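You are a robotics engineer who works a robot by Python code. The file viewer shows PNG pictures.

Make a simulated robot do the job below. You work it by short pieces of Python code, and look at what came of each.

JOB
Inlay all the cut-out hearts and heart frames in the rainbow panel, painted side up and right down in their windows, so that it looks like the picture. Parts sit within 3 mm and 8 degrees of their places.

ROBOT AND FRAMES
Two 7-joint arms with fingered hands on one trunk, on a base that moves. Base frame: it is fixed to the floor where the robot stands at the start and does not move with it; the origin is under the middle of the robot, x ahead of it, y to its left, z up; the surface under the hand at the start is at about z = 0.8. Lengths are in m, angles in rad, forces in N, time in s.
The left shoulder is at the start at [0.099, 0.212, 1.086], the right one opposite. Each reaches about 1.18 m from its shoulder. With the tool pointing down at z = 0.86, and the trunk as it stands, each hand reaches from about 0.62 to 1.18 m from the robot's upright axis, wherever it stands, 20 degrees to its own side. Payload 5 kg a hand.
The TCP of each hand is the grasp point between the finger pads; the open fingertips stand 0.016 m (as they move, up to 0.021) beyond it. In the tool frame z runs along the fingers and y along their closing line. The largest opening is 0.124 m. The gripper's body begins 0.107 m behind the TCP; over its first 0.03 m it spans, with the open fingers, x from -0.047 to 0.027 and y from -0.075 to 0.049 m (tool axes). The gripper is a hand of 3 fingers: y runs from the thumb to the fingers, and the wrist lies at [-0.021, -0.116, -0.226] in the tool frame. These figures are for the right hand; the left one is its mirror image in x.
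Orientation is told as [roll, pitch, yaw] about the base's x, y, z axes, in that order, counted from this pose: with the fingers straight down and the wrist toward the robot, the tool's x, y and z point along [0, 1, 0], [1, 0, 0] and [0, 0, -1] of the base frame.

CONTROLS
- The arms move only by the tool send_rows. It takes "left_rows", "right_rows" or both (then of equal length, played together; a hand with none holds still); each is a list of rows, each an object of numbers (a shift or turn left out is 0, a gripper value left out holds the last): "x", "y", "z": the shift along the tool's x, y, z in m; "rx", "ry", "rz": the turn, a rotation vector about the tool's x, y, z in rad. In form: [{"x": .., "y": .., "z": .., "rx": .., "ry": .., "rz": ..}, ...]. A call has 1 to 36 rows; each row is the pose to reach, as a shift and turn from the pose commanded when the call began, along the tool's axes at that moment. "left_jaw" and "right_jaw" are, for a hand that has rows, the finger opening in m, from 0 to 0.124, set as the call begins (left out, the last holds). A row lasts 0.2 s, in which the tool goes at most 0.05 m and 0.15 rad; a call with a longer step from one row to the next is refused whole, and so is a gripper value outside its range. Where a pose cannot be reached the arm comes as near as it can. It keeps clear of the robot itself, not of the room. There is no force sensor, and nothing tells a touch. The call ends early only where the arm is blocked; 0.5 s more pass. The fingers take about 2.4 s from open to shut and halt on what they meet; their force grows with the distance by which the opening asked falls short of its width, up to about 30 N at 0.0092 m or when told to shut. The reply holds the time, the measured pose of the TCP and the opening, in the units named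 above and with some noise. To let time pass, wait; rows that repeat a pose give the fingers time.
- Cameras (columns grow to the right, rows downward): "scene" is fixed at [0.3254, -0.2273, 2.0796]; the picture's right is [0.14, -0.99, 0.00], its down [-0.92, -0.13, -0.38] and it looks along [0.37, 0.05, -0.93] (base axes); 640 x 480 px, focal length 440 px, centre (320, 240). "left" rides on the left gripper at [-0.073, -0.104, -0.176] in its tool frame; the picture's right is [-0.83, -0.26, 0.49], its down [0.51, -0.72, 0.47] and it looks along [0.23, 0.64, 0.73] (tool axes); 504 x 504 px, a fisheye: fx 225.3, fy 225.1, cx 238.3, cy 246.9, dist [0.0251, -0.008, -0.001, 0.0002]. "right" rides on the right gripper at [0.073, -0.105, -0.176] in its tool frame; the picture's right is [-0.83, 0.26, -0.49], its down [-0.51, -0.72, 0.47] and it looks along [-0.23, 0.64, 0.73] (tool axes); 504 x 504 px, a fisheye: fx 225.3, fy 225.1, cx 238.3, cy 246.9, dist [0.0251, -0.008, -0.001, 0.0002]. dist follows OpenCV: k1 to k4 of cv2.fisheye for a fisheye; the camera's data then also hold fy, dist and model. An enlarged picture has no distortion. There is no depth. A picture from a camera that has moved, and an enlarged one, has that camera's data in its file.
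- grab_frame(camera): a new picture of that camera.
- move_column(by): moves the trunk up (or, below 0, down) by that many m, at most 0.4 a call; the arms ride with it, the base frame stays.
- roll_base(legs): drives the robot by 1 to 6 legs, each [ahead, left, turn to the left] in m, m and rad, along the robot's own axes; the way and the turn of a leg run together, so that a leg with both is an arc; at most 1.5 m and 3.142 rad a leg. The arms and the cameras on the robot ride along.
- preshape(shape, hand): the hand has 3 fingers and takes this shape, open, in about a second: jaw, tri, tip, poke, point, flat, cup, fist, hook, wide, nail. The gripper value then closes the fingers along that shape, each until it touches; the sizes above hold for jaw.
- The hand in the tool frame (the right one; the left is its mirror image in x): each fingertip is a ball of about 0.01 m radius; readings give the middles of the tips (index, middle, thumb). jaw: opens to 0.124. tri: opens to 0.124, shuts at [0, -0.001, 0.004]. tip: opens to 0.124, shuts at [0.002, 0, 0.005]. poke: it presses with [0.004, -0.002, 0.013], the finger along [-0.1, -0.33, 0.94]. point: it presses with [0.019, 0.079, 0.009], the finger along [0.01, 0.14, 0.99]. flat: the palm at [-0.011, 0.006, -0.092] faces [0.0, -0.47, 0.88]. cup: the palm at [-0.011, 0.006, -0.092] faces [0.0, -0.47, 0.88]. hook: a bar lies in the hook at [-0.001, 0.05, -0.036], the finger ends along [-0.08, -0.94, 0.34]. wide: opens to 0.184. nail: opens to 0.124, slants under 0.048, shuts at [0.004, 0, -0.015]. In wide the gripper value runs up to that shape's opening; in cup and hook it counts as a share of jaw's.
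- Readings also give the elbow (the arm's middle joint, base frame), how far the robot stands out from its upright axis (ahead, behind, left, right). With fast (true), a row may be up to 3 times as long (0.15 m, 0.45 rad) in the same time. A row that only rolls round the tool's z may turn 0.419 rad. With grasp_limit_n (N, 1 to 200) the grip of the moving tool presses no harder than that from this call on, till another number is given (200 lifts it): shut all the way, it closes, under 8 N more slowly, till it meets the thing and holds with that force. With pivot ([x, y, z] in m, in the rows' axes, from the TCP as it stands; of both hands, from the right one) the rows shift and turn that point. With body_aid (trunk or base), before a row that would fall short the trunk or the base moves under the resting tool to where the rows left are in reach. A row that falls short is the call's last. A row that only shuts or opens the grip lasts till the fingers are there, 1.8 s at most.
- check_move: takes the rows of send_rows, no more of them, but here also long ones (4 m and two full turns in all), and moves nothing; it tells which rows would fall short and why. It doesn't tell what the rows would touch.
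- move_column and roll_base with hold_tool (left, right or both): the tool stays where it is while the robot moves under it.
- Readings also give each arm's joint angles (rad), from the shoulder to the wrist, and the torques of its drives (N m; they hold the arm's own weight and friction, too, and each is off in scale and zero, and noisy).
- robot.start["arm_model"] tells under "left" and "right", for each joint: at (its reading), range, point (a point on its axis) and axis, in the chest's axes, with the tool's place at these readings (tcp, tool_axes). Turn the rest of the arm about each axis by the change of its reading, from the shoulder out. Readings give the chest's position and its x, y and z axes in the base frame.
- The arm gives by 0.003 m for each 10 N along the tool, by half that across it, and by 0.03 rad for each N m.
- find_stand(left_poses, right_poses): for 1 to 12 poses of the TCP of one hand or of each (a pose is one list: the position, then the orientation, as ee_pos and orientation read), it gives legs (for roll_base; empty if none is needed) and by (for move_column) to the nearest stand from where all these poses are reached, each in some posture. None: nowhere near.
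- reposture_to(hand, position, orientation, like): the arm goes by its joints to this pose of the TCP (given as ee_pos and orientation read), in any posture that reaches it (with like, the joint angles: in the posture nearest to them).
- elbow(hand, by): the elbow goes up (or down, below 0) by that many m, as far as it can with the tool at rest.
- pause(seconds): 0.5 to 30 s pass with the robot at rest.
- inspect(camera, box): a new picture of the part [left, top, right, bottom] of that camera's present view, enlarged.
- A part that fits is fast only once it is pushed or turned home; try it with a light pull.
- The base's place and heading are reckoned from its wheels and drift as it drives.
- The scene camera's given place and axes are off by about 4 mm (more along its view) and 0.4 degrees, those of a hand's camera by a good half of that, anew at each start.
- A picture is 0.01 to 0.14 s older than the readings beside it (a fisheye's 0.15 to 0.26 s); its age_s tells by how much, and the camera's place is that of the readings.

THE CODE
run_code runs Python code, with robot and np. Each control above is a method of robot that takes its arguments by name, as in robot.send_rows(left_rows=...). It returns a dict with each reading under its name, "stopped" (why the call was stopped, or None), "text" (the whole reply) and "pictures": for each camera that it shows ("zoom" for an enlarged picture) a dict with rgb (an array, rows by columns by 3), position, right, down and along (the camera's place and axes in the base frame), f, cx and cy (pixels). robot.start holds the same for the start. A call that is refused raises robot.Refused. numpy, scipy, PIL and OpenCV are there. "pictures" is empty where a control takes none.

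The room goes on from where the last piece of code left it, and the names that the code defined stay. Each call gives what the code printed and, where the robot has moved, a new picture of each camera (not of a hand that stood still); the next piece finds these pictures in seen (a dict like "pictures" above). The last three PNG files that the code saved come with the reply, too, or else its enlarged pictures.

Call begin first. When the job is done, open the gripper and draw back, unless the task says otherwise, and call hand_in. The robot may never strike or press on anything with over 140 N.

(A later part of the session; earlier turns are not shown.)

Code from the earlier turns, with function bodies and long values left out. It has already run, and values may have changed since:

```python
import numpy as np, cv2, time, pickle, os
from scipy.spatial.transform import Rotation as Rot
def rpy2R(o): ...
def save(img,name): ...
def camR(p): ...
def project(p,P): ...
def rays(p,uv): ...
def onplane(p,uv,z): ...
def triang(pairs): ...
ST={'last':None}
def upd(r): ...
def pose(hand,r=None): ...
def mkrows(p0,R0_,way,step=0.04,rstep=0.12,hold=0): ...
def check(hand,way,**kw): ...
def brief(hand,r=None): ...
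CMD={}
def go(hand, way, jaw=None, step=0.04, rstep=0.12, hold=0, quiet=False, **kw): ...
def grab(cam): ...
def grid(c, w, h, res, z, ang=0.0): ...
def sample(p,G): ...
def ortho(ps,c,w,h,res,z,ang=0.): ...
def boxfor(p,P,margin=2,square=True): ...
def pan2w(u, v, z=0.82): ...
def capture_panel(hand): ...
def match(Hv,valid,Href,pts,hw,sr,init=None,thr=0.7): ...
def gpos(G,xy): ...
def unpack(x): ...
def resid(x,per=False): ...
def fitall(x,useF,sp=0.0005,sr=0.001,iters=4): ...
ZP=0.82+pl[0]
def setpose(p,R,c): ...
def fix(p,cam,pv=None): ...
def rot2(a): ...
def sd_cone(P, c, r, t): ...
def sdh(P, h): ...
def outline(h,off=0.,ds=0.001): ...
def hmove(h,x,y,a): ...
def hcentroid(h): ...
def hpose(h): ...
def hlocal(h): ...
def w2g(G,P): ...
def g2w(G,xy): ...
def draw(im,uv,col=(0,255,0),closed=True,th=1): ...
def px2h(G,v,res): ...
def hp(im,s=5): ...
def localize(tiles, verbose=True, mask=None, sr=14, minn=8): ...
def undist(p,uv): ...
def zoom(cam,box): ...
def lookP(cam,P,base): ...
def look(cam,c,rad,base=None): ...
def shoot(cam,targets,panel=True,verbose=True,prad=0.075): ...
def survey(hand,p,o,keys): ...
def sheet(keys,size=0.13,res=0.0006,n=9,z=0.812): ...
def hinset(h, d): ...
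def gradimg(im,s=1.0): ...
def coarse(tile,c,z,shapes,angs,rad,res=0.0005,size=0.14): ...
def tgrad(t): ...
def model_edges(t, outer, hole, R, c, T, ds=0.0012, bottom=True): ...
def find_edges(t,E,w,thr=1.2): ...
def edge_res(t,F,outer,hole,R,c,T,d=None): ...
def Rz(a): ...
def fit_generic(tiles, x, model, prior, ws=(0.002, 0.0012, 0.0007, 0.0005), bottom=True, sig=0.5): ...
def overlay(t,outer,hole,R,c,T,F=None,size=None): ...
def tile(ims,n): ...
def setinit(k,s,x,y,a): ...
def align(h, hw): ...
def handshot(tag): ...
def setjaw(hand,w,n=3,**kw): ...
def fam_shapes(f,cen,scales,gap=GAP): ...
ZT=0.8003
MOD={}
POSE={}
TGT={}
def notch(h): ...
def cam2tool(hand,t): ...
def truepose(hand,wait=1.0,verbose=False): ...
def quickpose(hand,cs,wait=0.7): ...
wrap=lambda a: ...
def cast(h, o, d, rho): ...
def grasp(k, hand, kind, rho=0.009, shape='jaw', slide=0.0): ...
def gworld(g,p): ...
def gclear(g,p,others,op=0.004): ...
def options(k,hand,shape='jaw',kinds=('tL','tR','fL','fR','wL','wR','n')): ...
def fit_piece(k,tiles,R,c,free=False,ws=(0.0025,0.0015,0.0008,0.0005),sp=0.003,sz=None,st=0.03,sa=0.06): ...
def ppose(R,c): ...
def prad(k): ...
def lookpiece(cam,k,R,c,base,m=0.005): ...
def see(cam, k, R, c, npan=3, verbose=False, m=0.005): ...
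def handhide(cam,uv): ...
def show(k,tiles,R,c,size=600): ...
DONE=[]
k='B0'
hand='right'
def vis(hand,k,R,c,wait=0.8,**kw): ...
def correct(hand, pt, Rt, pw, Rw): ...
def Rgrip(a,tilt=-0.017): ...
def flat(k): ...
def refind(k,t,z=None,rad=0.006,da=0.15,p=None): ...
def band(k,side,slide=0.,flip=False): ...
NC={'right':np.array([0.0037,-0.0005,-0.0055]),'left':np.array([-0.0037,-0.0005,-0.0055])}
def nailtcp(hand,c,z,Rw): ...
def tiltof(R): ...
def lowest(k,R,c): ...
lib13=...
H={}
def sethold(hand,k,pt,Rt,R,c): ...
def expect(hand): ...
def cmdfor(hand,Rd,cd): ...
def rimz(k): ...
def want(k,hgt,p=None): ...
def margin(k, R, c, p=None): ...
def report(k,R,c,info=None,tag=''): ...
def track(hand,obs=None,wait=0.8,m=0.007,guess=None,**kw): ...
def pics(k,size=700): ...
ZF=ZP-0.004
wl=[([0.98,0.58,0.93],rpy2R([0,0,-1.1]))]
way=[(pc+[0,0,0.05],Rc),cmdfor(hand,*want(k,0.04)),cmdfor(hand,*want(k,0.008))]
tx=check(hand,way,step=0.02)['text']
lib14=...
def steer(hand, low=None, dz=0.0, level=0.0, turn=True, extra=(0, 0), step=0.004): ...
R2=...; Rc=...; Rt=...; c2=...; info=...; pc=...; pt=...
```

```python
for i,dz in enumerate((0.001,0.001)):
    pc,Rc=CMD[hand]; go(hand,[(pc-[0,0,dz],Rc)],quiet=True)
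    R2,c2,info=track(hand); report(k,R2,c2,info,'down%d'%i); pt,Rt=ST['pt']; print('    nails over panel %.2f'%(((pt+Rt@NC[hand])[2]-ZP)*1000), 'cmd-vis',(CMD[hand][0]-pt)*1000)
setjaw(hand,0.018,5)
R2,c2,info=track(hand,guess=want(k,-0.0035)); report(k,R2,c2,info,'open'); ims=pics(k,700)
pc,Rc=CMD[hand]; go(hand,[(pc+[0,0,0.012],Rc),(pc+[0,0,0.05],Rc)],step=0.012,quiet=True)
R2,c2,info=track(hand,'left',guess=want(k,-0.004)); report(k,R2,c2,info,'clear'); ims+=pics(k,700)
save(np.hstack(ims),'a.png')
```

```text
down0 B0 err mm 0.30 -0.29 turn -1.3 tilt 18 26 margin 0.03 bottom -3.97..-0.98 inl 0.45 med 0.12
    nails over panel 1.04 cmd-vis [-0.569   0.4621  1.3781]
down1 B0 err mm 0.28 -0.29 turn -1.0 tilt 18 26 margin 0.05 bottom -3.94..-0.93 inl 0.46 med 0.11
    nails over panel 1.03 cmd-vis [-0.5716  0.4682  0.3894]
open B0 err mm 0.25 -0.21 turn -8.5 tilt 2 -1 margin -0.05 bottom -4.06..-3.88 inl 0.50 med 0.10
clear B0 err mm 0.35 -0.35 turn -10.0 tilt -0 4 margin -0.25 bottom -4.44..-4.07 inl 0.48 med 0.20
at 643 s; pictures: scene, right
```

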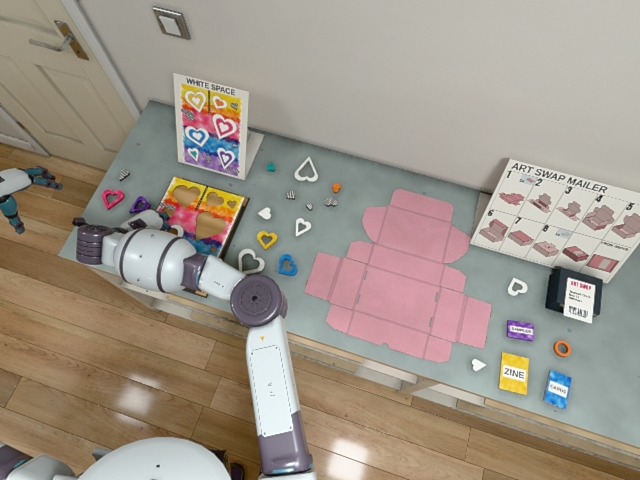

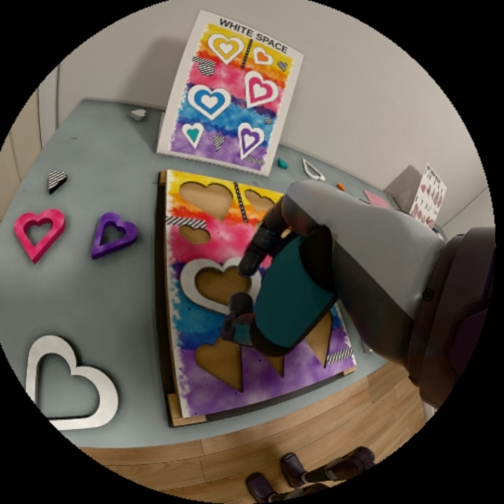

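```python
lib15=r'''
def cog(k):
    m=MOD[k]; c,A=hcentroid(m['outer'])
    if m['hole'] is None: return c
    c2,A2=hcentroid(m['hole']); return (c*A-c2*A2)/(A-A2)
def band(k,side,slide=0.,flip=False):
    h,hh=MOD[k]['outer'],MOD[k]['hole']; P,N=outline(h,0,0.002); n=N[0] if side=='L' else N[-1]
    tg=np.array([-n[1],n[0]]); o=tg*(cog(k)@tg+slide)
    do=h[6:8]@n; di=hh[6:8]@n; y=n if flip else -n; c=o+n*(do+di)/2
    return dict(c=c,a=np.arctan2(y[1],y[0]),w=do-di,y=y,balls=np.array([c+y*(do-di)/2+y*0.007]*2+[c-y*((do-di)/2+0.007)]),name='band'+side+('f' if flip else ''))
def across(k,side,flip=False,slide=0.):
    # from a straight side to the far lobe; thumb on the straight side unless flipped
    h=MOD[k]['outer']; P,N=outline(h,0,0.002)
    if side=='W':
        n=(h[0:2]-h[3:5])/np.linalg.norm(h[0:2]-h[3:5]); a=h[0:2]+n*h[2]; b=h[3:5]-n*h[5]
    else:
        n=N[0] if side=='L' else N[-1]; cc,r=(h[3:5],h[5]) if side=='L' else (h[0:2],h[2])
        b=cc-n*r; a=cc+n*((h[6:8]-cc)@n)
    tg=np.array([-n[1],n[0]]); c=(a+b)/2+tg*slide; y=n if flip else -n; w=np.linalg.norm(a-b)
    return dict(c=c,a=np.arctan2(y[1],y[0]),w=w,y=y,balls=np.array([c+y*(w/2+0.007)]*2+[c-y*(w/2+0.007)]),name='across'+side+('f' if flip else ''),cog=(cog(k)-c)@tg,fromtip=np.linalg.norm(a-h[6:8]))
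def skew(hand,w): return (1 if hand=='right' else -1)*0.0025/(w+0.02)
def Rgrip(a,tilt=-0.017): return rpy2R([0,0,a])@Rot.from_rotvec([tilt,0,0]).as_matrix()
def nailtilt(w): return -0.0016/(w+0.024)
def nailpose(hand,g,p,z):
    c,a=gworld(g,p); Rw=Rgrip(a-skew(hand,g['w']),nailtilt(g['w'])); return np.r_[c,z]-Rw@NC[hand],Rw
def yawof(R): return np.arctan2(R[1,1],R[0,1])
def viayaw(way,Rc):
    # split big turns so that they go the way round through yaw 0
    out=[]; pa,Ra=None,Rc
    for p,R in way:
        y0,y1=yawof(Ra),yawof(R)
        if abs(y1-y0)>2.5 and pa is not None: out.append(((np.asarray(pa)+p)/2,rpy2R([0,0,(y0+y1)/2])))
        out.append((p,R)); pa,Ra=p,R
    return out
def reach(hand,way):
    p0,Rc=CMD.get(hand) or pose(hand); way=viayaw([(p0,Rc)]+list(way),Rc)[1:]
    t=robot.check_move(**{hand+'_rows':mkrows(p0,Rc,way,step=5,rstep=1.4)})['text']
    return t.startswith('every'),t.split('\n')[0][:230]
def travel(hand,way,step=0.03,rstep=0.1,**kw):
    p0,Rc=CMD.get(hand) or pose(hand); way=viayaw([(p0,Rc)]+list(way),Rc)[1:]
    ok,t=reach(hand,way); assert ok,t
    chunk=[]
    for w in way:
        p0,Rc=CMD.get(hand) or pose(hand)
        if chunk and len(mkrows(p0,Rc,chunk+[w],step,rstep))>36:
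            r=go(hand,chunk,step=step,rstep=rstep,quiet=True,**kw); assert not r['stopped'] and hand in CMD; chunk=[]
        chunk.append(w)
    p0,Rc=CMD.get(hand) or pose(hand)
    while len(mkrows(p0,Rc,chunk,step,rstep))>36: step=min(step*1.1,0.048); rstep=min(rstep*1.1,0.145)
    r=go(hand,chunk,step=step,rstep=rstep,quiet=True,**kw); assert not r['stopped']
    if hand not in CMD: upd(robot.pause(seconds=1)); CMD[hand]=pose(hand)
    return r
SAFE=0.875
def up(hand,z=SAFE):
    pc,Rc=CMD.get(hand) or pose(hand); return (np.r_[pc[:2],max(z,pc[2])],Rc)
def planway(k,hand,g,dest=None,zd=None):
    dest=TGT[k] if dest is None else dest; zd=rimz(k) if zd is None else zd
    return [up(hand)]+[nailpose(hand,g,POSE[k],z) for z in (SAFE,ZT,SAFE)]+[nailpose(hand,g,dest,z) for z in (SAFE,zd)]
def knuckles(g): 
    b=g['balls']; return np.array([b[0]+g['y']*s for s in (0.005,0.015,0.028)]+[b[2]-g['y']*s for s in (0.005,0.015,0.03)])
def clearance(g,p,others):
    B=knuckles(g)@rot2(p[2]).T+p[:2]; out=(0.999,None)
    for k,q in others.items():
        d=sdh((B-q[:2])@rot2(q[2]),MOD[k]['outer']).min()
        if d<out[0]: out=(d,k)
    return '%.0f %s'%(out[0]*1000,out[1])
def plans(k,hands,gs,dest=None):
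    for hand in hands:
        for g in gs:
            ok,t=reach(hand,planway(k,hand,g,dest))
            print(k,hand,g['name'],'w %.0f'%(g['w']*1000),('cog %.0f tip %.0f'%(g['cog']*1000,g['fromtip']*1000) if 'cog' in g else ''),'yaw %.2f -> %.2f'%(gworld(g,POSE[k])[1],gworld(g,TGT[k] if dest is None else dest)[1]),
                  'pick',clearance(g,POSE[k],{j:q for j,q in POSE.items() if j!=k and j not in DONE}),'place',clearance(g,TGT[k],{j:POSE[j] for j in DONE if j[0]!=k[0] or k[0]=='S'}),'OK' if ok else t[:130])
def correct(hand,pt,Rt,pw,Rw):
    pc,Rc=CMD[hand]; return pc+(np.asarray(pw)-pt),Rw@Rt.T@Rc
def vis(hand,k,R,c,wait=0.8,**kw):
    if wait: upd(robot.pause(seconds=wait))
    t,b=see(hand,k,R,c,**kw); return t,cam2tool(hand,b)
def relook(hand,k,search=True,wait=0.8,verbose=True):
    # the part lies on the table: measure it and the tool; the tool's height is taken from the part if the panel is not in view
    R,c=flat(k); t,(pt,Rt)=vis(hand,k,R,c,wait=wait,m=0.009)
    if search: R,c=refind(k,t,rad=0.004,da=0.08)
    R,c,info=fit_piece(k,[t],R,c,free=False,ws=(0.0015,0.001,0.0006,0.0005))
    ST['tl']=[t]; ST['fit']=(R,c,info); ST['pt']=(pt,Rt)
    if verbose: print('  seen',k,ppose(R,c),'moved',(ppose(R,c)-POSE[k])*1000,'inl %.2f med %.2f'%(info['inl'],info['med']),'loc',t['loc'] and (t['loc']['n'],np.round(t['loc']['x'][:3]*1000,1)))
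    return R,c,info,pt,Rt
def approach(k,hand,g,extra=0.013):
    if ST['last'][hand+'_shape']!='nail': upd(robot.preshape(shape='nail',hand=hand))
    travel(hand,[up(hand),nailpose(hand,g,POSE[k],SAFE),nailpose(hand,g,POSE[k],ZT+MOD[k]['T']+0.02)],jaw=min(g['w']+extra,0.048))
    R,c,info,pt,Rt=relook(hand,k,wait=1.2)
    return info
def lower(k,hand,g,hgt,use=True):
    R,c,info=ST['fit']; pt,Rt=ST['pt']
    if use: POSE[k]=ppose(R,c)
    go(hand,[correct(hand,pt,Rt,*nailpose(hand,g,POSE[k],ZT+MOD[k]['T']+0.006)),correct(hand,pt,Rt,*nailpose(hand,g,POSE[k],ZT+hgt+0.002))],step=0.007,quiet=True)
    for i in range(3):
        R,c,info,pt,Rt=relook(hand,k,search=False,verbose=False); pw,Rw=nailpose(hand,g,POSE[k],ZT+hgt); e=(pt+Rt@NC[hand])-(pw+Rw@NC[hand])
        print('  nails off',e*1000,'part moved',(ppose(R,c)-POSE[k])*1000,'inl %.2f'%info['inl'])
        if abs(e[2])<0.0006 and np.abs(e[:2]).max()<0.0012: break
        if i<2: go(hand,[correct(hand,pt,Rt,pw,Rw)],quiet=True)
def pinch(k,hand,force=5,steps=(0.002,0.003,0.004,0.006),obs=None):
    upd(robot.send_rows(**{hand+'_rows':[{}]*4,hand+'_jaw':0.0},grasp_limit_n=force))
    R,c,info,pt,Rt=relook(hand,k,wait=1.0); sethold(hand,k,pt,Rt,R,c); print('  grip',ST['last'][hand+'_grip_width'],ST['last'][hand+'_fingertips']); ims=pics(k,600)
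    for dz in steps:
        pc,Rc=CMD[hand]; go(hand,[(pc+[0,0,dz],Rc)],quiet=True,step=0.003); Rp,cp=ST['fit'][:2]
        R,c,info=track(hand,obs,wait=0.6,st=0.08,ws=(0.0025,0.0015,0.001,0.0006,0.0005)); pt,Rt=ST['pt']; lo=lowest(k,R,c)
        print('  lift: nails %.1f bottom %.1f..%.1f'%(((pt+Rt@NC[hand])[2]-ZT)*1000,(lo[0]-ZT)*1000,(lo[1]-ZT)*1000),'tilt(tool x,y)',np.round((Rt.T@R[:,2])[:2],3),'in hand',np.round(H[hand]['c']*1000,1),'inl %.2f'%info['inl'],'grip',ST['last'][hand+'_grip_width'])
    return ims+pics(k,600)
def lowest(k,R,c):
    P=outline(MOD[k]['outer'],0,0.002)[0]; z=(np.c_[P,np.full(len(P),-MOD[k]['T'])]@R.T+c)[:,2]; return z.min(),z.max()
def carry(k,hand,obs=None,level=1.0,hgt=0.008):
    R,c,_=ST['fit']; Rd,cd=want(k,hgt); ax=np.cross(R[:,2],[0,0,1])
    Rk=Rot.from_rotvec(ax*level).as_matrix()@R; Rd=Rz(wrap(TGT[k][2]-ppose(Rk,c)[2]))@Rk
    way=[up(hand),cmdfor(hand,Rd,np.r_[cd[:2],SAFE+0.005]),cmdfor(hand,Rd,cd+[0,0,0.012]),cmdfor(hand,Rd,cd)]
    travel(hand,way,step=0.02,rstep=0.08)
    R,c,info=track(hand,obs,wait=1.2,st=0.08,ws=(0.0025,0.0015,0.001,0.0006,0.0005)); report(k,R,c,info,'  over')
def alignp(k,hand,obs=None,low=0.002,n=4,good=0.00012,level=0.):
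    for i in range(n):
        steer(hand,low=low,level=level if i==0 else 0); R,c,info=track(hand,obs); report(k,R,c,info,'  align')
        if margin(k,R,c)[0]>good: return True
    return False
def nailsover(k,hand):
    pt,Rt=ST['pt']; return (pt+Rt@NC[hand])[2]-rimz(k)
def sink(k,hand,obs=None,stop=0.0012,nmax=12):
    for i in range(nmax):
        R,c,_=ST['fit']; m=margin(k,R,c); nz=nailsover(k,hand); depth=rimz(k)-ZF
        if nz<stop or m[2]<-depth+0.0007: return True
        dz=0.002 if nz>0.0045 else 0.001
        if m[1]>0.0003 and m[0]<-0.0001: steer(hand,dz=0)
        else: pc,Rc=CMD[hand]; go(hand,[(pc-[0,0,dz],Rc)],quiet=True)
        R,c,info=track(hand,obs); report(k,R,c,info,'  sink nails %.1f cmd %.1f'%(nailsover(k,hand)*1000,(CMD[hand][0]-ST['pt'][0])[2]*1000))
        if nailsover(k,hand)>nz-0.0003 and i and m[1]<0.0003 and ST.get('stall'): ST['stall']=False; return False
        ST['stall']=nailsover(k,hand)>nz-0.0003 and m[1]<0.0003
    return False
def seated(k,p=None):
    p=TGT[k] if p is None else p; return Rz(p[2]),np.r_[p[:2],ZF+MOD[k]['T']]
def fit_top(k,tl,R,c,free,ws=(0.0015,0.001,0.0006,0.0005)):
    m=MOD[k]
    def model(x,vi): return m['outer'],m['hole'],Rot.from_rotvec(x[3:]).as_matrix()@R,c+x[:3],m['T']
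    sg=np.array([0.002,0.002,0.003 if free else 2e-5,0.05 if free else 1e-5,0.05 if free else 1e-5,0.05])
    x,info=fit_generic(tl,np.zeros(6),model,lambda x:x/sg,ws=ws,bottom=False); _,_,R2,c2,_=model(x,0); return R2,c2,info
def seatcheck(k,cams,guess=None,store=True):
    R,c=guess or seated(k); tl=[]
    for cam in cams:
        t,b=see(cam,k,R,c,m=0.008)
        if t is not None and t['loc'] is not None: tl.append(t)
    R2,c2,info=fit_top(k,tl,R,c,True); lo=lowest(k,R2,c2); report(k,R2,c2,info,'  seat'); print('  over the floor %.2f..%.2f mm'%((lo[0]-ZF)*1000,(lo[1]-ZF)*1000),[t['cam'] for t in tl])
    ST['tl']=tl; ST['fit']=(R2,c2,info); ok=lo[1]-ZF<0.0009 and lo[0]-ZF>-0.0009
    if ok and store:
        R3,c3,info=fit_top(k,tl,*seated(k,ppose(R2,c2)),False); POSE[k]=ppose(R3,c3)
        if k not in DONE: DONE.append(k)
        nx=k[0]+str(int(k[1])+1)
        if k[0]!='S' and nx in MOD: TGT[nx]=POSE[k].copy()
    return ok
def release(k,hand,g,extra=0.009,rise=0.055):
    setjaw(hand,min(g['w']+extra,0.048),5); upd(robot.pause(seconds=0.5))
    pc,Rc=CMD[hand]; go(hand,[(pc+[0,0,0.012],Rc),(pc+[0,0,rise],Rc)],step=0.012,quiet=True); upd(robot.pause(seconds=1.0)); H.pop(hand,None)
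'''
open('lib15.py','w').write(lib15); exec(lib15)
TGT0={k:v.copy() for k,v in TGT.items()}
print(seatcheck('B0',['right','left','scene']),POSE['B0']); save(np.hstack(pics('B0',600)),'a.png')
for kk,hs in (('Y0',['right','left']),('P0',['left']),('V0',['right'])):
    plans(kk,hs,[band(kk,s,flip=f) for s in 'LR' for f in (False,True)])
plans('T0',['right','left'],[across('T0',s,flip=f) for s in 'LR' for f in (False,True)])
plans('O0',['right'],[across('O0',s,flip=f) for s in 'LR' for f in (False,True)])
```

```text
seat B0 err mm 0.04 -0.04 turn -9.0 tilt 1 0 margin 0.20 bottom -3.74..-3.61 inl 0.46 med 0.19
  over the floor 0.26..0.39 mm ['right', 'left', 'scene']
True [0.7927 0.3204 0.1544]
Y0 right bandL w 8  yaw -1.31 -> -0.72 pick 53 Y1 place 54 B0 right hand would fall short: row 5, 6 (row 5: joint 2 at its end (1 is at the shoulder); short by 0.046 m and 0.087 rad; no clear 
Y0 right bandLf w 8  yaw 1.83 -> 2.42 pick 52 Y1 place 56 B0 right hand would fall short: row 3, 4, 5, 6, 7 (row 3: joint 7 at its end (1 is at the shoulder); short by 0.063 m and 0.611 rad; 
Y0 right bandR w 9  yaw 0.35 -> 0.94 pick 57 Y1 place 84 B0 OK
Y0 right bandRf w 9  yaw -2.79 -> -2.20 pick 56 Y1 place 85 B0 right hand would fall short: row 6, 7 (row 6: joint 3, 6 at its end (1 is at the shoulder); short by 0.183 m and 0.349 rad; no cle
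Y0 left bandL w 8  yaw -1.31 -> -0.72 pick 53 Y1 place 54 B0 left hand would fall short: row 2, 3, 4, 5, 6 (row 2: the arm would meet the other arm; short by 0.34 m and 0.593 rad; the last po
Y0 left bandLf w 8  yaw 1.83 -> 2.42 pick 52 Y1 place 56 B0 left hand would fall short: row 2, 3, 4, 5, 6, 7 (row 2: the arm would meet the other arm; short by 0.119 m and 0.489 rad; the las
Y0 left bandR w 9  yaw 0.35 -> 0.94 pick 57 Y1 place 84 B0 left hand would fall short: row 2, 3, 4, 5, 6 (row 2: the arm would meet the other arm; short by 0.406 m and 0.524 rad; another po
Y0 left bandRf w 9  yaw -2.79 -> -2.20 pick 56 Y1 place 85 B0 left hand would fall short: row 2, 3, 4, 5, 6, 7 (row 2: the arm would meet the other arm; short by 0.064 m and 0.279 rad; the las
P0 left bandL w 10  yaw -1.85 -> -1.37 pick 122 P1 place 9 B0 left hand would fall short: row 6, 7 (row 6: the arm would meet the other arm; short by 0.13 m and 0.192 rad; the last pose is in 
P0 left bandLf w 10  yaw 1.29 -> 1.77 pick 122 P1 place 10 B0 left hand would fall short: row 3, 4, 5, 6, 7 (row 3: the arm would meet the other arm; short by 0.027 m and 0.244 rad; another po
P0 left bandR w 9  yaw -0.02 -> 0.46 pick 133 P1 place 80 B0 left hand would fall short: row 5, 6 (row 5: the arm would meet the other arm; short by 0.298 m and 0.384 rad; the last pose is in
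P0 left bandRf w 9  yaw 3.13 -> -2.68 pick 131 P1 place 80 B0 left hand would fall short: row 4, 6, 7 (row 4: the arm would meet the other arm; short by 0.032 m and 0.0 rad; the last pose is i
V0 right bandL w 7  yaw 2.08 -> -1.35 pick 75 S1 place 59 B0 right hand would fall short: row 3, 4, 5, 6, 7 (row 3: joint 7 at its end (1 is at the shoulder); short by 0.251 m and 1.222 rad; 
V0 right bandLf w 7  yaw -1.06 -> 1.79 pick 74 S1 place 60 B0 right hand would fall short: row 2, 3, 4, 8, 9 (row 2: the arm is stretched; short by 0.053 m and 0.052 rad; another posture of th
V0 right bandR w 8  yaw -2.07 -> 0.78 pick 58 T1 place 84 B0 right hand would fall short: row 3, 4, 5, 6 (row 3: joint 2 at its end (1 is at the shoulder); short by 0.229 m and 0.698 rad; ano
V0 right bandRf w 8  yaw 1.07 -> -2.36 pick 58 T1 place 82 B0 right hand would fall short: row 3, 4, 5, 6 (row 3: joint 7 at its end (1 is at the shoulder); short by 0.121 m and 0.401 rad; ano
T0 right acrossL w 48 cog 1 tip 37 yaw -1.43 -> -0.88 pick 40 Y1 place -2 B0 OK
T0 right acrossLf w 48 cog 1 tip 37 yaw 1.72 -> 2.26 pick 41 Y1 place -2 B0 right hand would fall short: row 3, 4, 5, 6, 7 (row 3: joint 7 at its end (1 is at the shoulder); short by 0.146 m and 0.785 rad; 
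T0 right acrossR w 50 cog -2 tip 38 yaw 0.69 -> 1.23 pick 43 S1 place 41 B0 OK
T0 right acrossRf w 50 cog -2 tip 38 yaw -2.45 -> -1.91 pick 42 S1 place 41 B0 right hand would fall short: row 6, 7 (row 6: joint 2, 6 at its end (1 is at the shoulder); short by 0.146 m and 0.157 rad; no cle
T0 left acrossL w 48 cog 1 tip 37 yaw -1.43 -> -0.88 pick 40 Y1 place -2 B0 left hand would fall short: row 2, 3, 4, 5, 6 (row 2: the arm would meet the other arm; short by 0.357 m and 0.541 rad; the last p
T0 left acrossLf w 48 cog 1 tip 37 yaw 1.72 -> 2.26 pick 41 Y1 place -2 B0 left hand would fall short: row 2, 3, 4, 5, 6, 7 (row 2: the arm would meet the other arm; short by 0.019 m and 0.052 rad; the las
T0 left acrossR w 50 cog -2 tip 38 yaw 0.69 -> 1.23 pick 43 S1 place 41 B0 left hand would fall short: row 2, 3, 4, 5, 6 (row 2: the arm would meet the other arm; short by 0.374 m and 0.541 rad; the last p
T0 left acrossRf w 50 cog -2 tip 38 yaw -2.45 -> -1.91 pick 42 S1 place 41 B0 left hand would fall short: row 3, 4, 5, 6, 7 (row 3: the arm would meet the other arm; short by 0.322 m and 0.942 rad; the last p
O0 right acrossL w 55 cog -8 tip 11 yaw 2.82 -> -1.28 pick 193 V2 place 87 B0 right hand would fall short: row 3, 4, 5, 6, 7, 8, 9, 10, 11, 12 (row 3: joint 7 at its end (1 is at the shoulder); short by 0.074
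O0 right acrossLf w 55 cog -8 tip 11 yaw -0.32 -> 1.86 pick 191 V2 place 88 B0 right hand would fall short: row 5, 6, 7 (row 5: joint 7 at its end (1 is at the shoulder); short by 0.192 m and 0.471 rad; the la
O0 right acrossR w 50 cog 7 tip 14 yaw -2.02 -> 0.17 pick 266 V2 place 94 B0 OK
O0 right acrossRf w 50 cog 7 tip 14 yaw 1.12 -> -2.97 pick 266 V2 place 95 B0 right hand would fall short: row 3, 4, 5, 6, 9, 10 (row 3: joint 7 at its end (1 is at the shoulder); short by 0.39 m and 0.646 ra
at 655 s; pictures: scene, a.png
```

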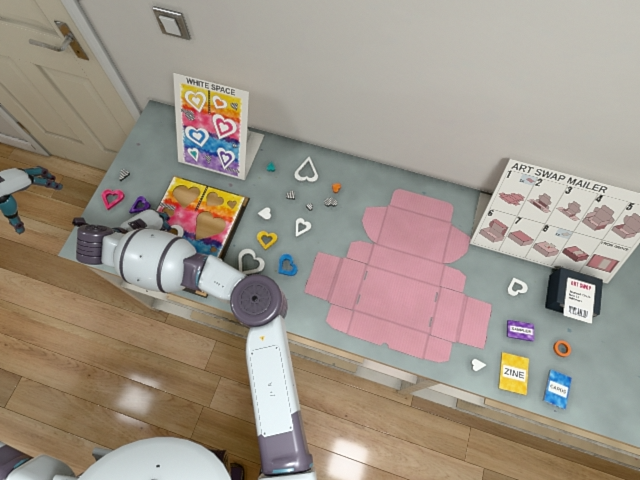

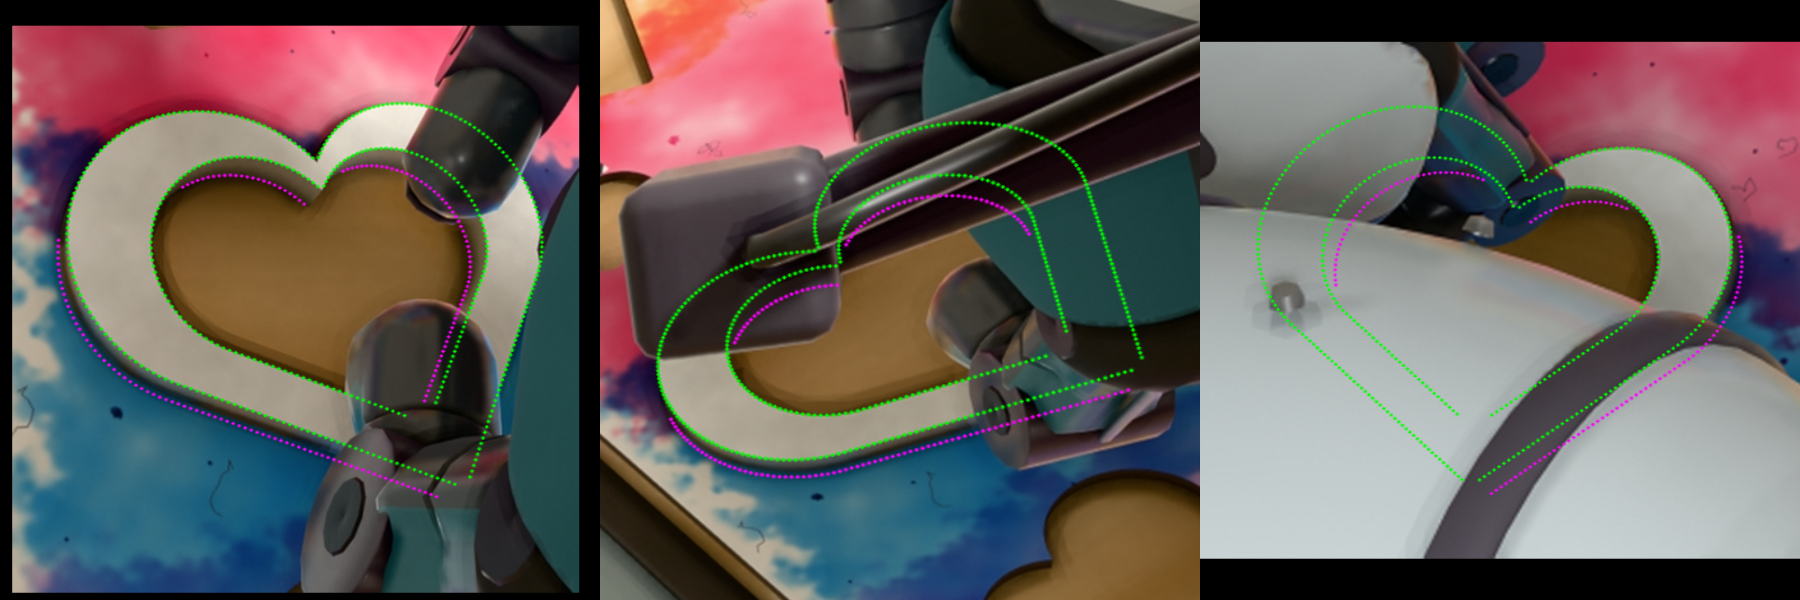

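```python
k='Y0'; hand='right'; g=band(k,'R')
info=approach(k,hand,g); assert info['inl']>0.35
lower(k,hand,g,0.0015)
ims=pinch(k,hand)
save(np.hstack(ims),'a.png')
```

```text
seen Y0 [ 0.7412  0.05   -0.5089] moved [ 0.0712 -0.0704  0.5261] inl 0.64 med 0.19 loc (175, array([-0.2, -0.1, -0. ]))
  nails off [-0.0197 -0.4842  1.7098] part moved [-0.0669 -0.0512 -0.2012] inl 0.57
  nails off [-0.0418  0.345  -0.3388] part moved [-0.0881 -0.0597 -0.2445] inl 0.55
  seen Y0 [ 0.7391  0.05   -0.4977] moved [-2.0974  0.0114 11.1503] inl 0.54 med 0.21 loc (160, array([-0.3,  0.7,  1.2]))
  grip 0.0025 [[0.0061, 0.0106, -0.0139], [-0.0128, -0.0047, -0.0675], [0.0033, -0.0142, -0.017]]
  lift: nails 3.0 bottom -0.0..1.1 tilt(tool x,y) [0.01  0.049] in hand [11.1 24.4 -9.6] inl 0.53 grip 0.002
  lift: nails 5.3 bottom -0.1..3.9 tilt(tool x,y) [0.046 0.051] in hand [11.1 24.4 -8.2] inl 0.53 grip 0.0019
  lift: nails 8.7 bottom 0.0..8.1 tilt(tool x,y) [0.082 0.085] in hand [11.8 24.2 -7. ] inl 0.56 grip 0.0015
  lift: nails 15.1 bottom 5.9..14.5 tilt(tool x,y) [0.086 0.092] in hand [11.8 24.2 -6.7] inl 0.56 grip 0.0015
at 693 s; pictures: scene, right, a.png
```

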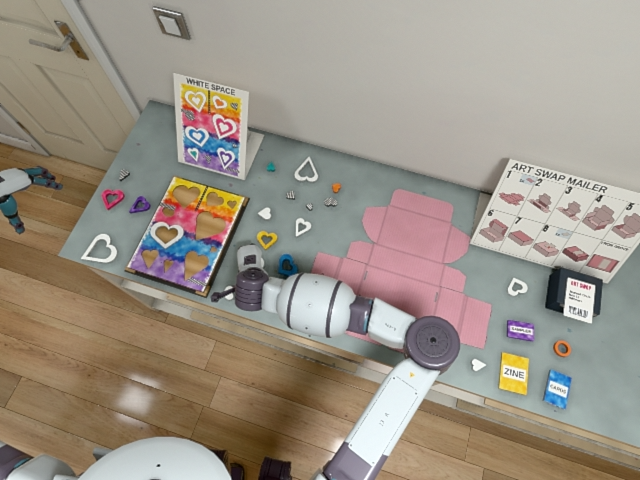

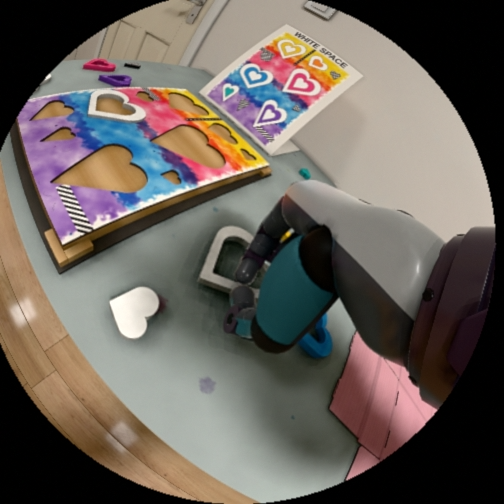

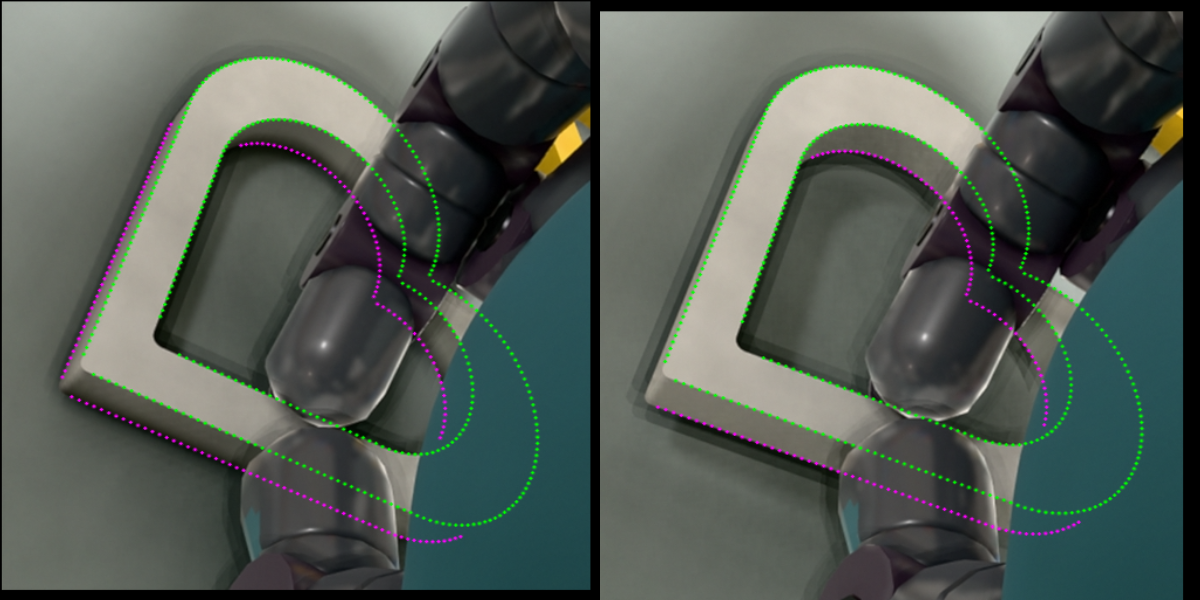

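```python
carry(k,hand,level=0.7)
ok=alignp(k,hand)
save(np.hstack(pics(k,800)),'a.png')
```

```text
over Y0 err mm -1.44 -0.63 turn 8.3 tilt -43 24 margin -1.11 bottom 6.06..10.14 inl 0.55 med 0.13
  align Y0 err mm 0.65 0.20 turn -0.7 tilt -43 24 margin -0.21 bottom 2.13..6.16 inl 0.54 med 0.12
  align Y0 err mm 0.57 -0.56 turn -19.0 tilt -55 40 margin -0.72 bottom 2.43..7.90 inl 0.52 med 0.19
  align Y0 err mm 0.19 -0.20 turn 3.8 tilt -56 37 margin 0.28 bottom 0.69..6.17 inl 0.53 med 0.15
at 714 s; pictures: scene, right, a.png
```

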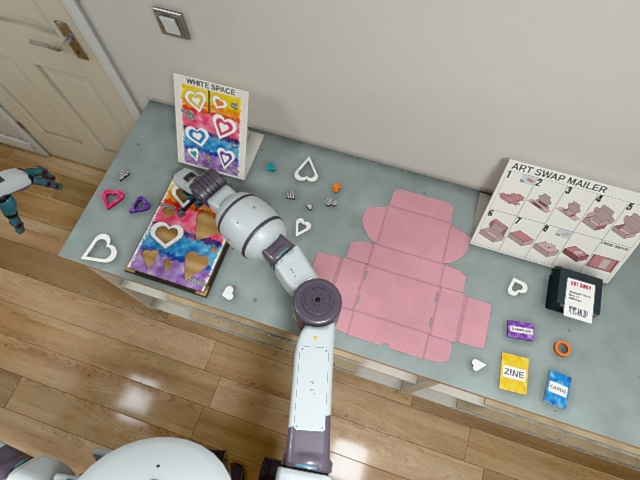

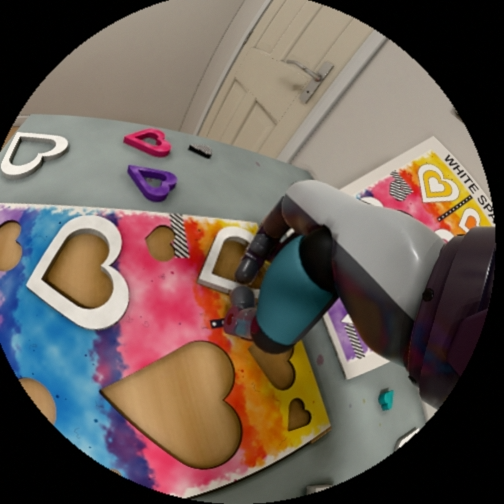

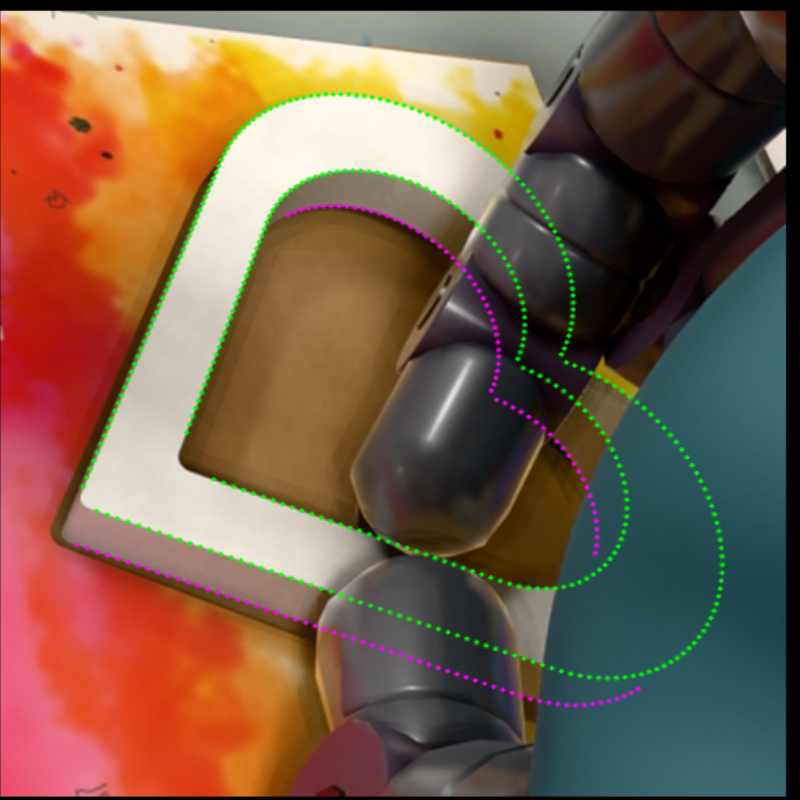

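```python
brief(hand)
ok=sink(k,hand); print(ok)
save(np.hstack(pics(k,800)),'a.png')
```

```text
right t 713.1 pos [0.9281, 0.273, 0.8212] ori [0.064, -0.078, 0.836] grip 0.0017 q [2.119, 0.021, -1.543, 0.963, -1.681, 0.819, -3.005] stopped None
  sink nails 5.1 cmd 1.4 Y0 err mm -0.14 -0.61 turn -6.7 tilt -60 34 margin -0.32 bottom -0.98..4.66 inl 0.53 med 0.15
  sink nails 3.1 cmd 1.4 Y0 err mm -0.00 -0.48 turn -5.9 tilt -61 33 margin -0.13 bottom -3.23..2.47 inl 0.50 med 0.09
  sink nails 2.1 cmd 1.4 Y0 err mm -0.05 -0.46 turn -5.1 tilt -56 30 margin -0.11 bottom -4.01..1.24 inl 0.49 med 0.08
  sink nails 0.8 cmd 1.7 Y0 err mm -0.11 -0.21 turn -2.6 tilt -30 15 margin 0.16 bottom -4.25..-1.46 inl 0.51 med 0.08
True
at 729 s; pictures: scene, right, a.png
```

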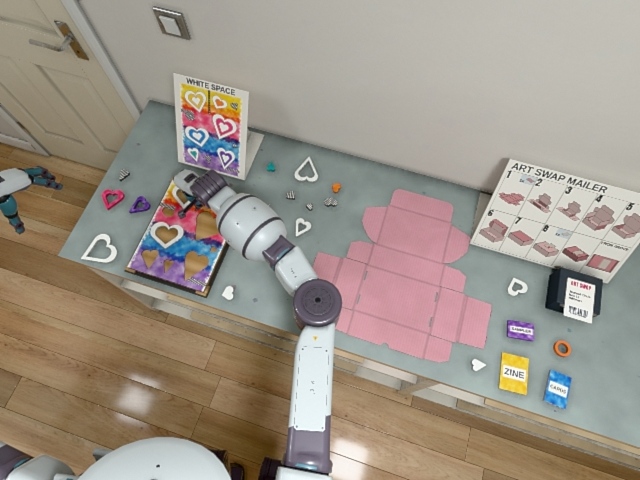

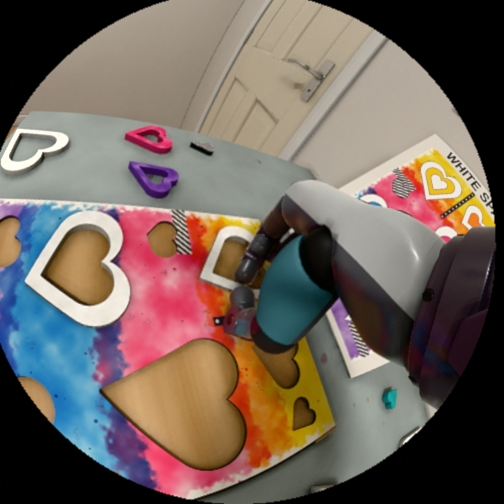

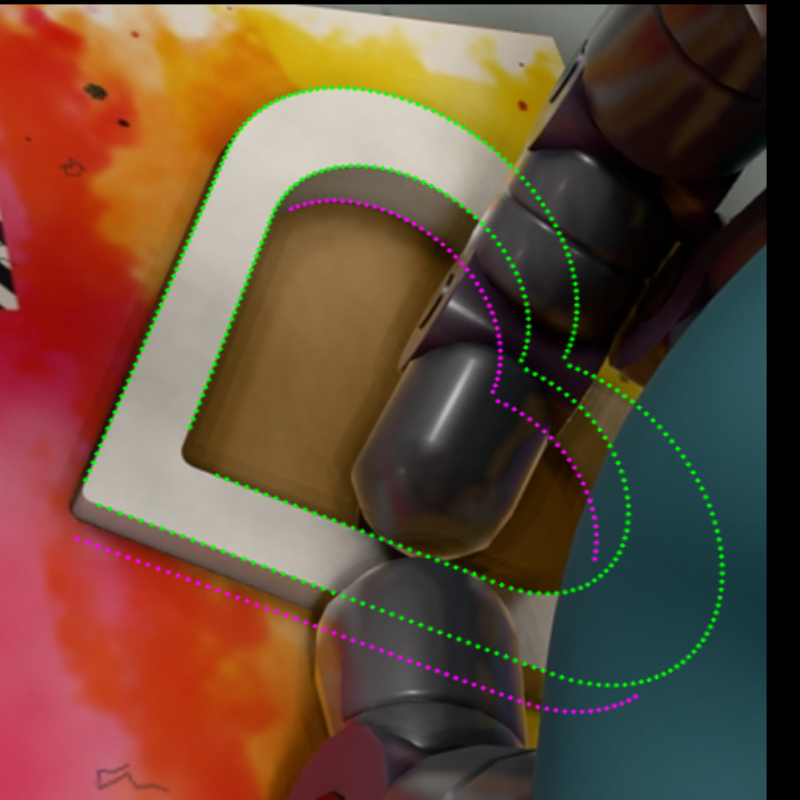

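```python
release(k,hand,g)
print(seatcheck(k,['right'])); ims=pics(k,600)
travel(hand,[up(hand,0.92),([0.80,-0.15,0.93],rpy2R([0,0,0.3]))])
upd(robot.pause(seconds=0.5))
print(seatcheck(k,['scene','left']),POSE[k]); ims+=pics(k,600)
print(seatcheck('B0',['scene','left']),POSE['B0'])
for w in (0.044,0.048,0.052,0.056,0.060,0.064):
    setjaw(hand,w,4); upd(robot.pause(seconds=0.5)); print(w,ST['last']['right_grip_width'],ST['last']['right_fingertips'])
plans('P0',['left'],[band('P0',s,flip=f) for s in 'LR' for f in (False,True)])
save(np.hstack(ims),'a.png')
```

```text
seat Y0 err mm -0.09 -0.02 turn -3.9 tilt -5 -2 margin 0.29 bottom -4.64..-4.19 inl 0.80 med 0.10
  over the floor -0.65..-0.19 mm ['right']
True
  seat Y0 err mm -0.39 -0.32 turn -3.5 tilt -1 1 margin -0.10 bottom -3.96..-3.84 inl 1.00 med 0.14
  over the floor 0.04..0.16 mm ['scene', 'left']
True [0.9339 0.2959 0.0803]
  seat B0 err mm 0.13 -0.08 turn -9.0 tilt 4 2 margin 0.10 bottom -4.07..-3.68 inl 1.00 med 0.12
  over the floor -0.07..0.32 mm ['scene', 'left']
True [0.7928 0.3205 0.1562]
0.044 0.0435 [[0.0034, 0.0322, -0.0144], [-0.0128, -0.004, -0.0569], [0.0028, -0.0323, -0.0156]]
0.048 0.0479 [[0.0031, 0.0342, -0.0146], [-0.0128, -0.004, -0.0569], [0.0026, -0.0349, -0.0157]]
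0.052 0.0515 [[0.0024, 0.0356, -0.0117], [-0.0128, -0.004, -0.0569], [0.003, -0.0365, -0.0137]]
0.056 0.0564 [[0.0019, 0.0377, -0.0077], [-0.0128, -0.004, -0.0569], [0.0024, -0.0377, -0.0097]]
0.06 0.0601 [[0.0013, 0.0396, -0.0053], [-0.0128, -0.004, -0.0569], [0.0008, -0.0418, -0.0069]]
0.064 0.0638 [[-0.0001, 0.042, -0.0026], [-0.0128, -0.004, -0.0569], [0.0009, -0.0438, -0.0032]]
P0 left bandL w 10  yaw -1.85 -> -1.37 pick 122 P1 place 9 B0 OK
P0 left bandLf w 10  yaw 1.29 -> 1.77 pick 122 P1 place 10 B0 OK
P0 left bandR w 9  yaw -0.02 -> 0.46 pick 133 P1 place 80 B0 OK
P0 left bandRf w 9  yaw 3.13 -> -2.68 pick 131 P1 place 80 B0 OK
at 766 s; pictures: scene, right, a.png
```

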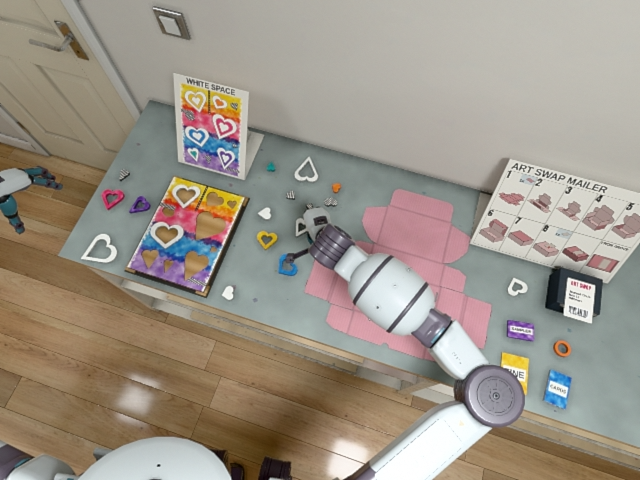

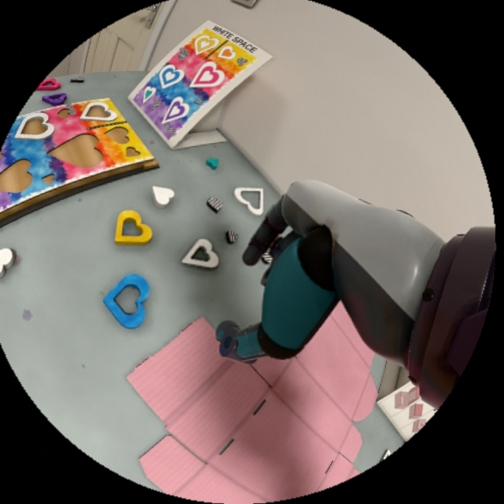

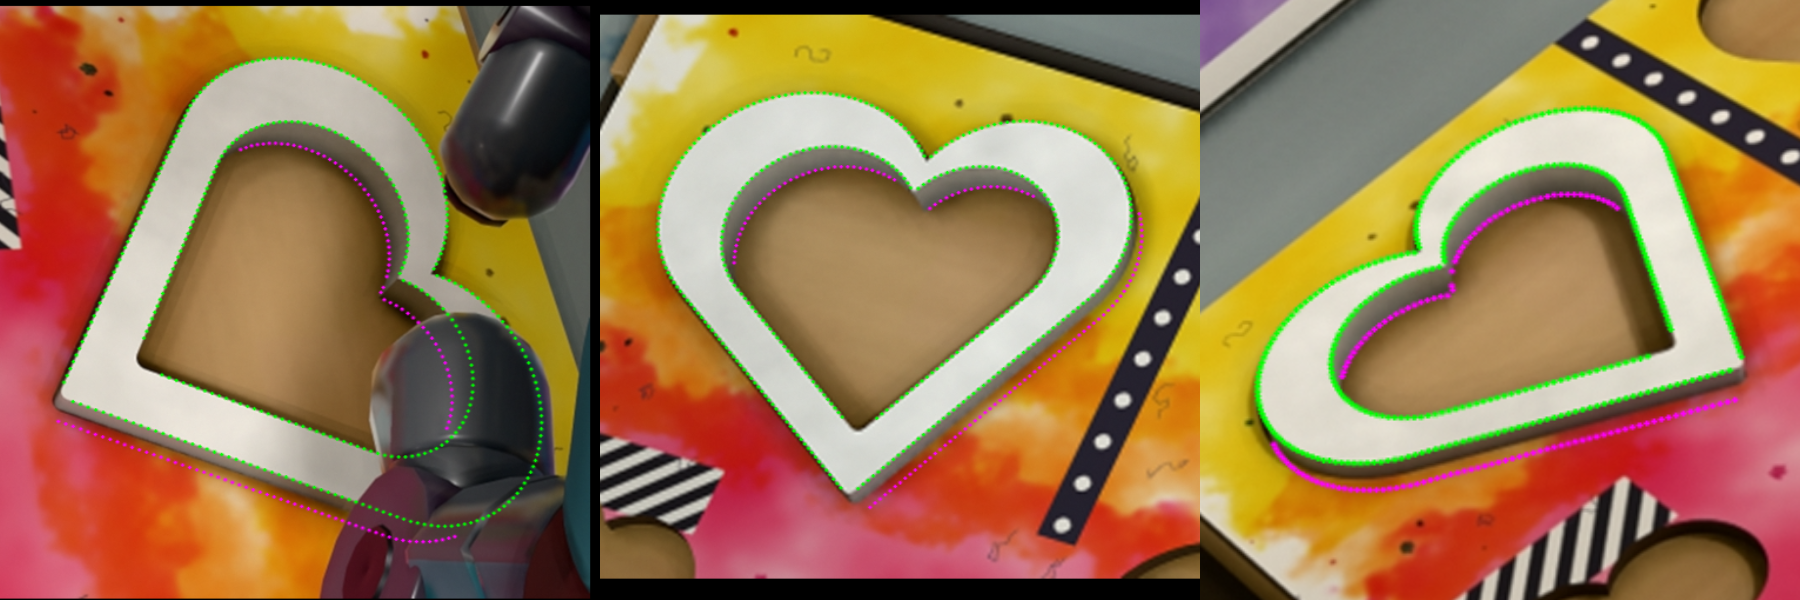

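```python
k='P0'; hand='left'; g=band(k,'R')
info=approach(k,hand,g); assert info['inl']>0.35
lower(k,hand,g,0.0015)
ims=pinch(k,hand)
save(np.hstack(ims),'a.png')
```

```text
seen P0 [ 0.7148  0.5181 -0.9173] moved [-0.1495 -0.3737 -0.1697] inl 0.57 med 0.16 loc (133, array([-1.1, -1.3, -0.2]))
  nails off [-0.3013  1.1099  2.8599] part moved [ 0.2995  0.1765 -0.5257] inl 0.57
  nails off [0.1055 0.0684 1.4201] part moved [ 0.7193  0.6075 -0.6084] inl 0.50
  nails off [-0.5052 -0.2683 -0.3221] part moved [ 0.5343  0.3928 -0.3868] inl 0.54
  seen P0 [ 0.7139  0.5183 -0.9112] moved [-0.9916  0.1856  6.0715] inl 0.48 med 0.13 loc (41, array([0.9, 2. , 0.1]))
  grip 0.004 [[-0.006, 0.0111, -0.0142], [0.0134, -0.0039, -0.0676], [-0.0032, -0.0139, -0.0172]]
  lift: nails 1.9 bottom -0.0..0.1 tilt(tool x,y) [-0.005  0.049] in hand [  0.2  27.6 -10.2] inl 0.49 grip 0.0034
  lift: nails 5.4 bottom -0.5..4.1 tilt(tool x,y) [-0.048  0.054] in hand [-0.5 27.4 -8.5] inl 0.54 grip 0.0033
  lift: nails 10.2 bottom 3.5..9.8 tilt(tool x,y) [-0.06   0.058] in hand [-0.6 27.2 -8.5] inl 0.55 grip 0.0033
  lift: nails 15.3 bottom 8.8..14.9 tilt(tool x,y) [-0.061  0.059] in hand [-0.7 27.1 -8.6] inl 0.55 grip 0.0033
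at 788 s; pictures: scene, left, a.png
```

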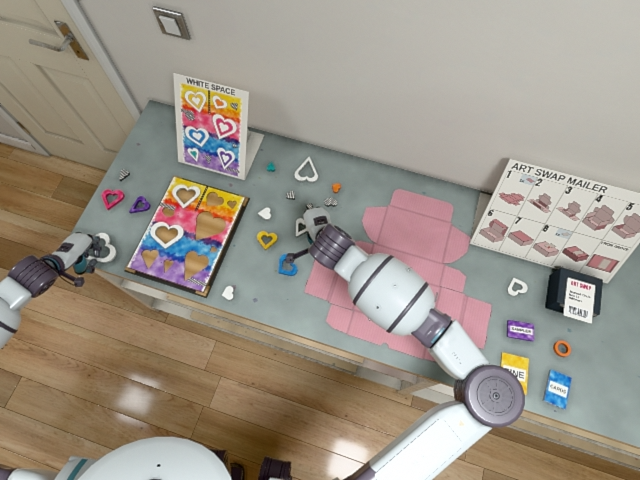

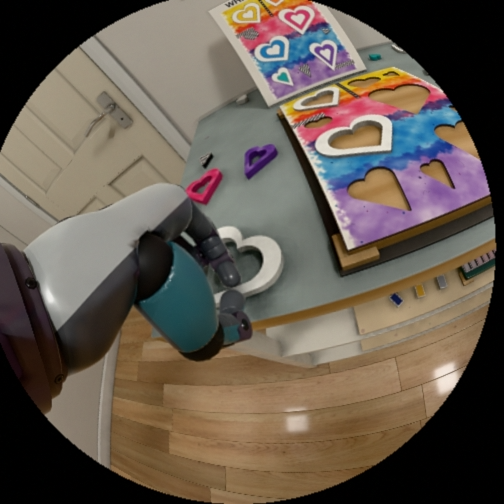

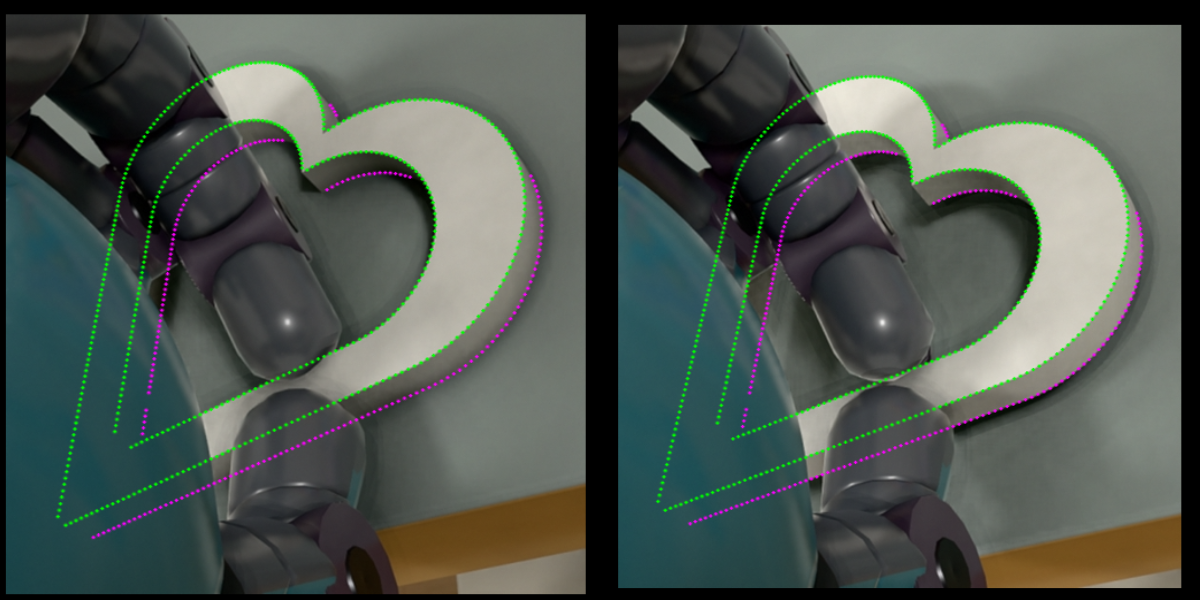

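```python
carry(k,hand,obs='right',level=0.5)
ok=alignp(k,hand,'right')
ims=pics(k,600)
if ok: print(sink(k,hand,'right'))
save(np.hstack(ims[-1:]+pics(k,600)),'a.png')
```

```text
over P0 err mm -2.67 0.44 turn -6.7 tilt 36 -38 margin -1.94 bottom 6.40..12.07 inl 0.58 med 0.18
  align P0 err mm -0.00 -0.22 turn 1.0 tilt 39 -37 margin 0.29 bottom 2.47..8.24 inl 0.58 med 0.17
  sink nails 6.4 cmd -1.0 P0 err mm 0.30 -0.00 turn 2.4 tilt 37 -39 margin 0.15 bottom -0.11..5.65 inl 0.57 med 0.13
  sink nails 3.9 cmd -0.5 P0 err mm 0.18 -0.06 turn 1.6 tilt 39 -37 margin 0.31 bottom -2.40..3.37 inl 0.53 med 0.20
  sink nails 3.1 cmd -0.8 P0 err mm 0.57 0.04 turn 2.0 tilt 34 -41 margin -0.11 bottom -3.71..2.03 inl 0.53 med 0.29
  sink nails 3.2 cmd -1.8 P0 err mm 0.52 0.02 turn 1.5 tilt 35 -41 margin -0.04 bottom -3.52..2.22 inl 0.49 med 0.38
  sink nails 1.4 cmd -1.0 P0 err mm 0.26 -0.14 turn 3.6 tilt 24 -28 margin 0.13 bottom -3.98..-0.02 inl 0.52 med 0.12
  sink nails 1.0 cmd -1.6 P0 err mm 0.73 0.01 turn 10.7 tilt -11 -29 margin -0.56 bottom -4.61..-1.48 inl 0.47 med 0.26
True
at 805 s; pictures: scene, left, a.png
```

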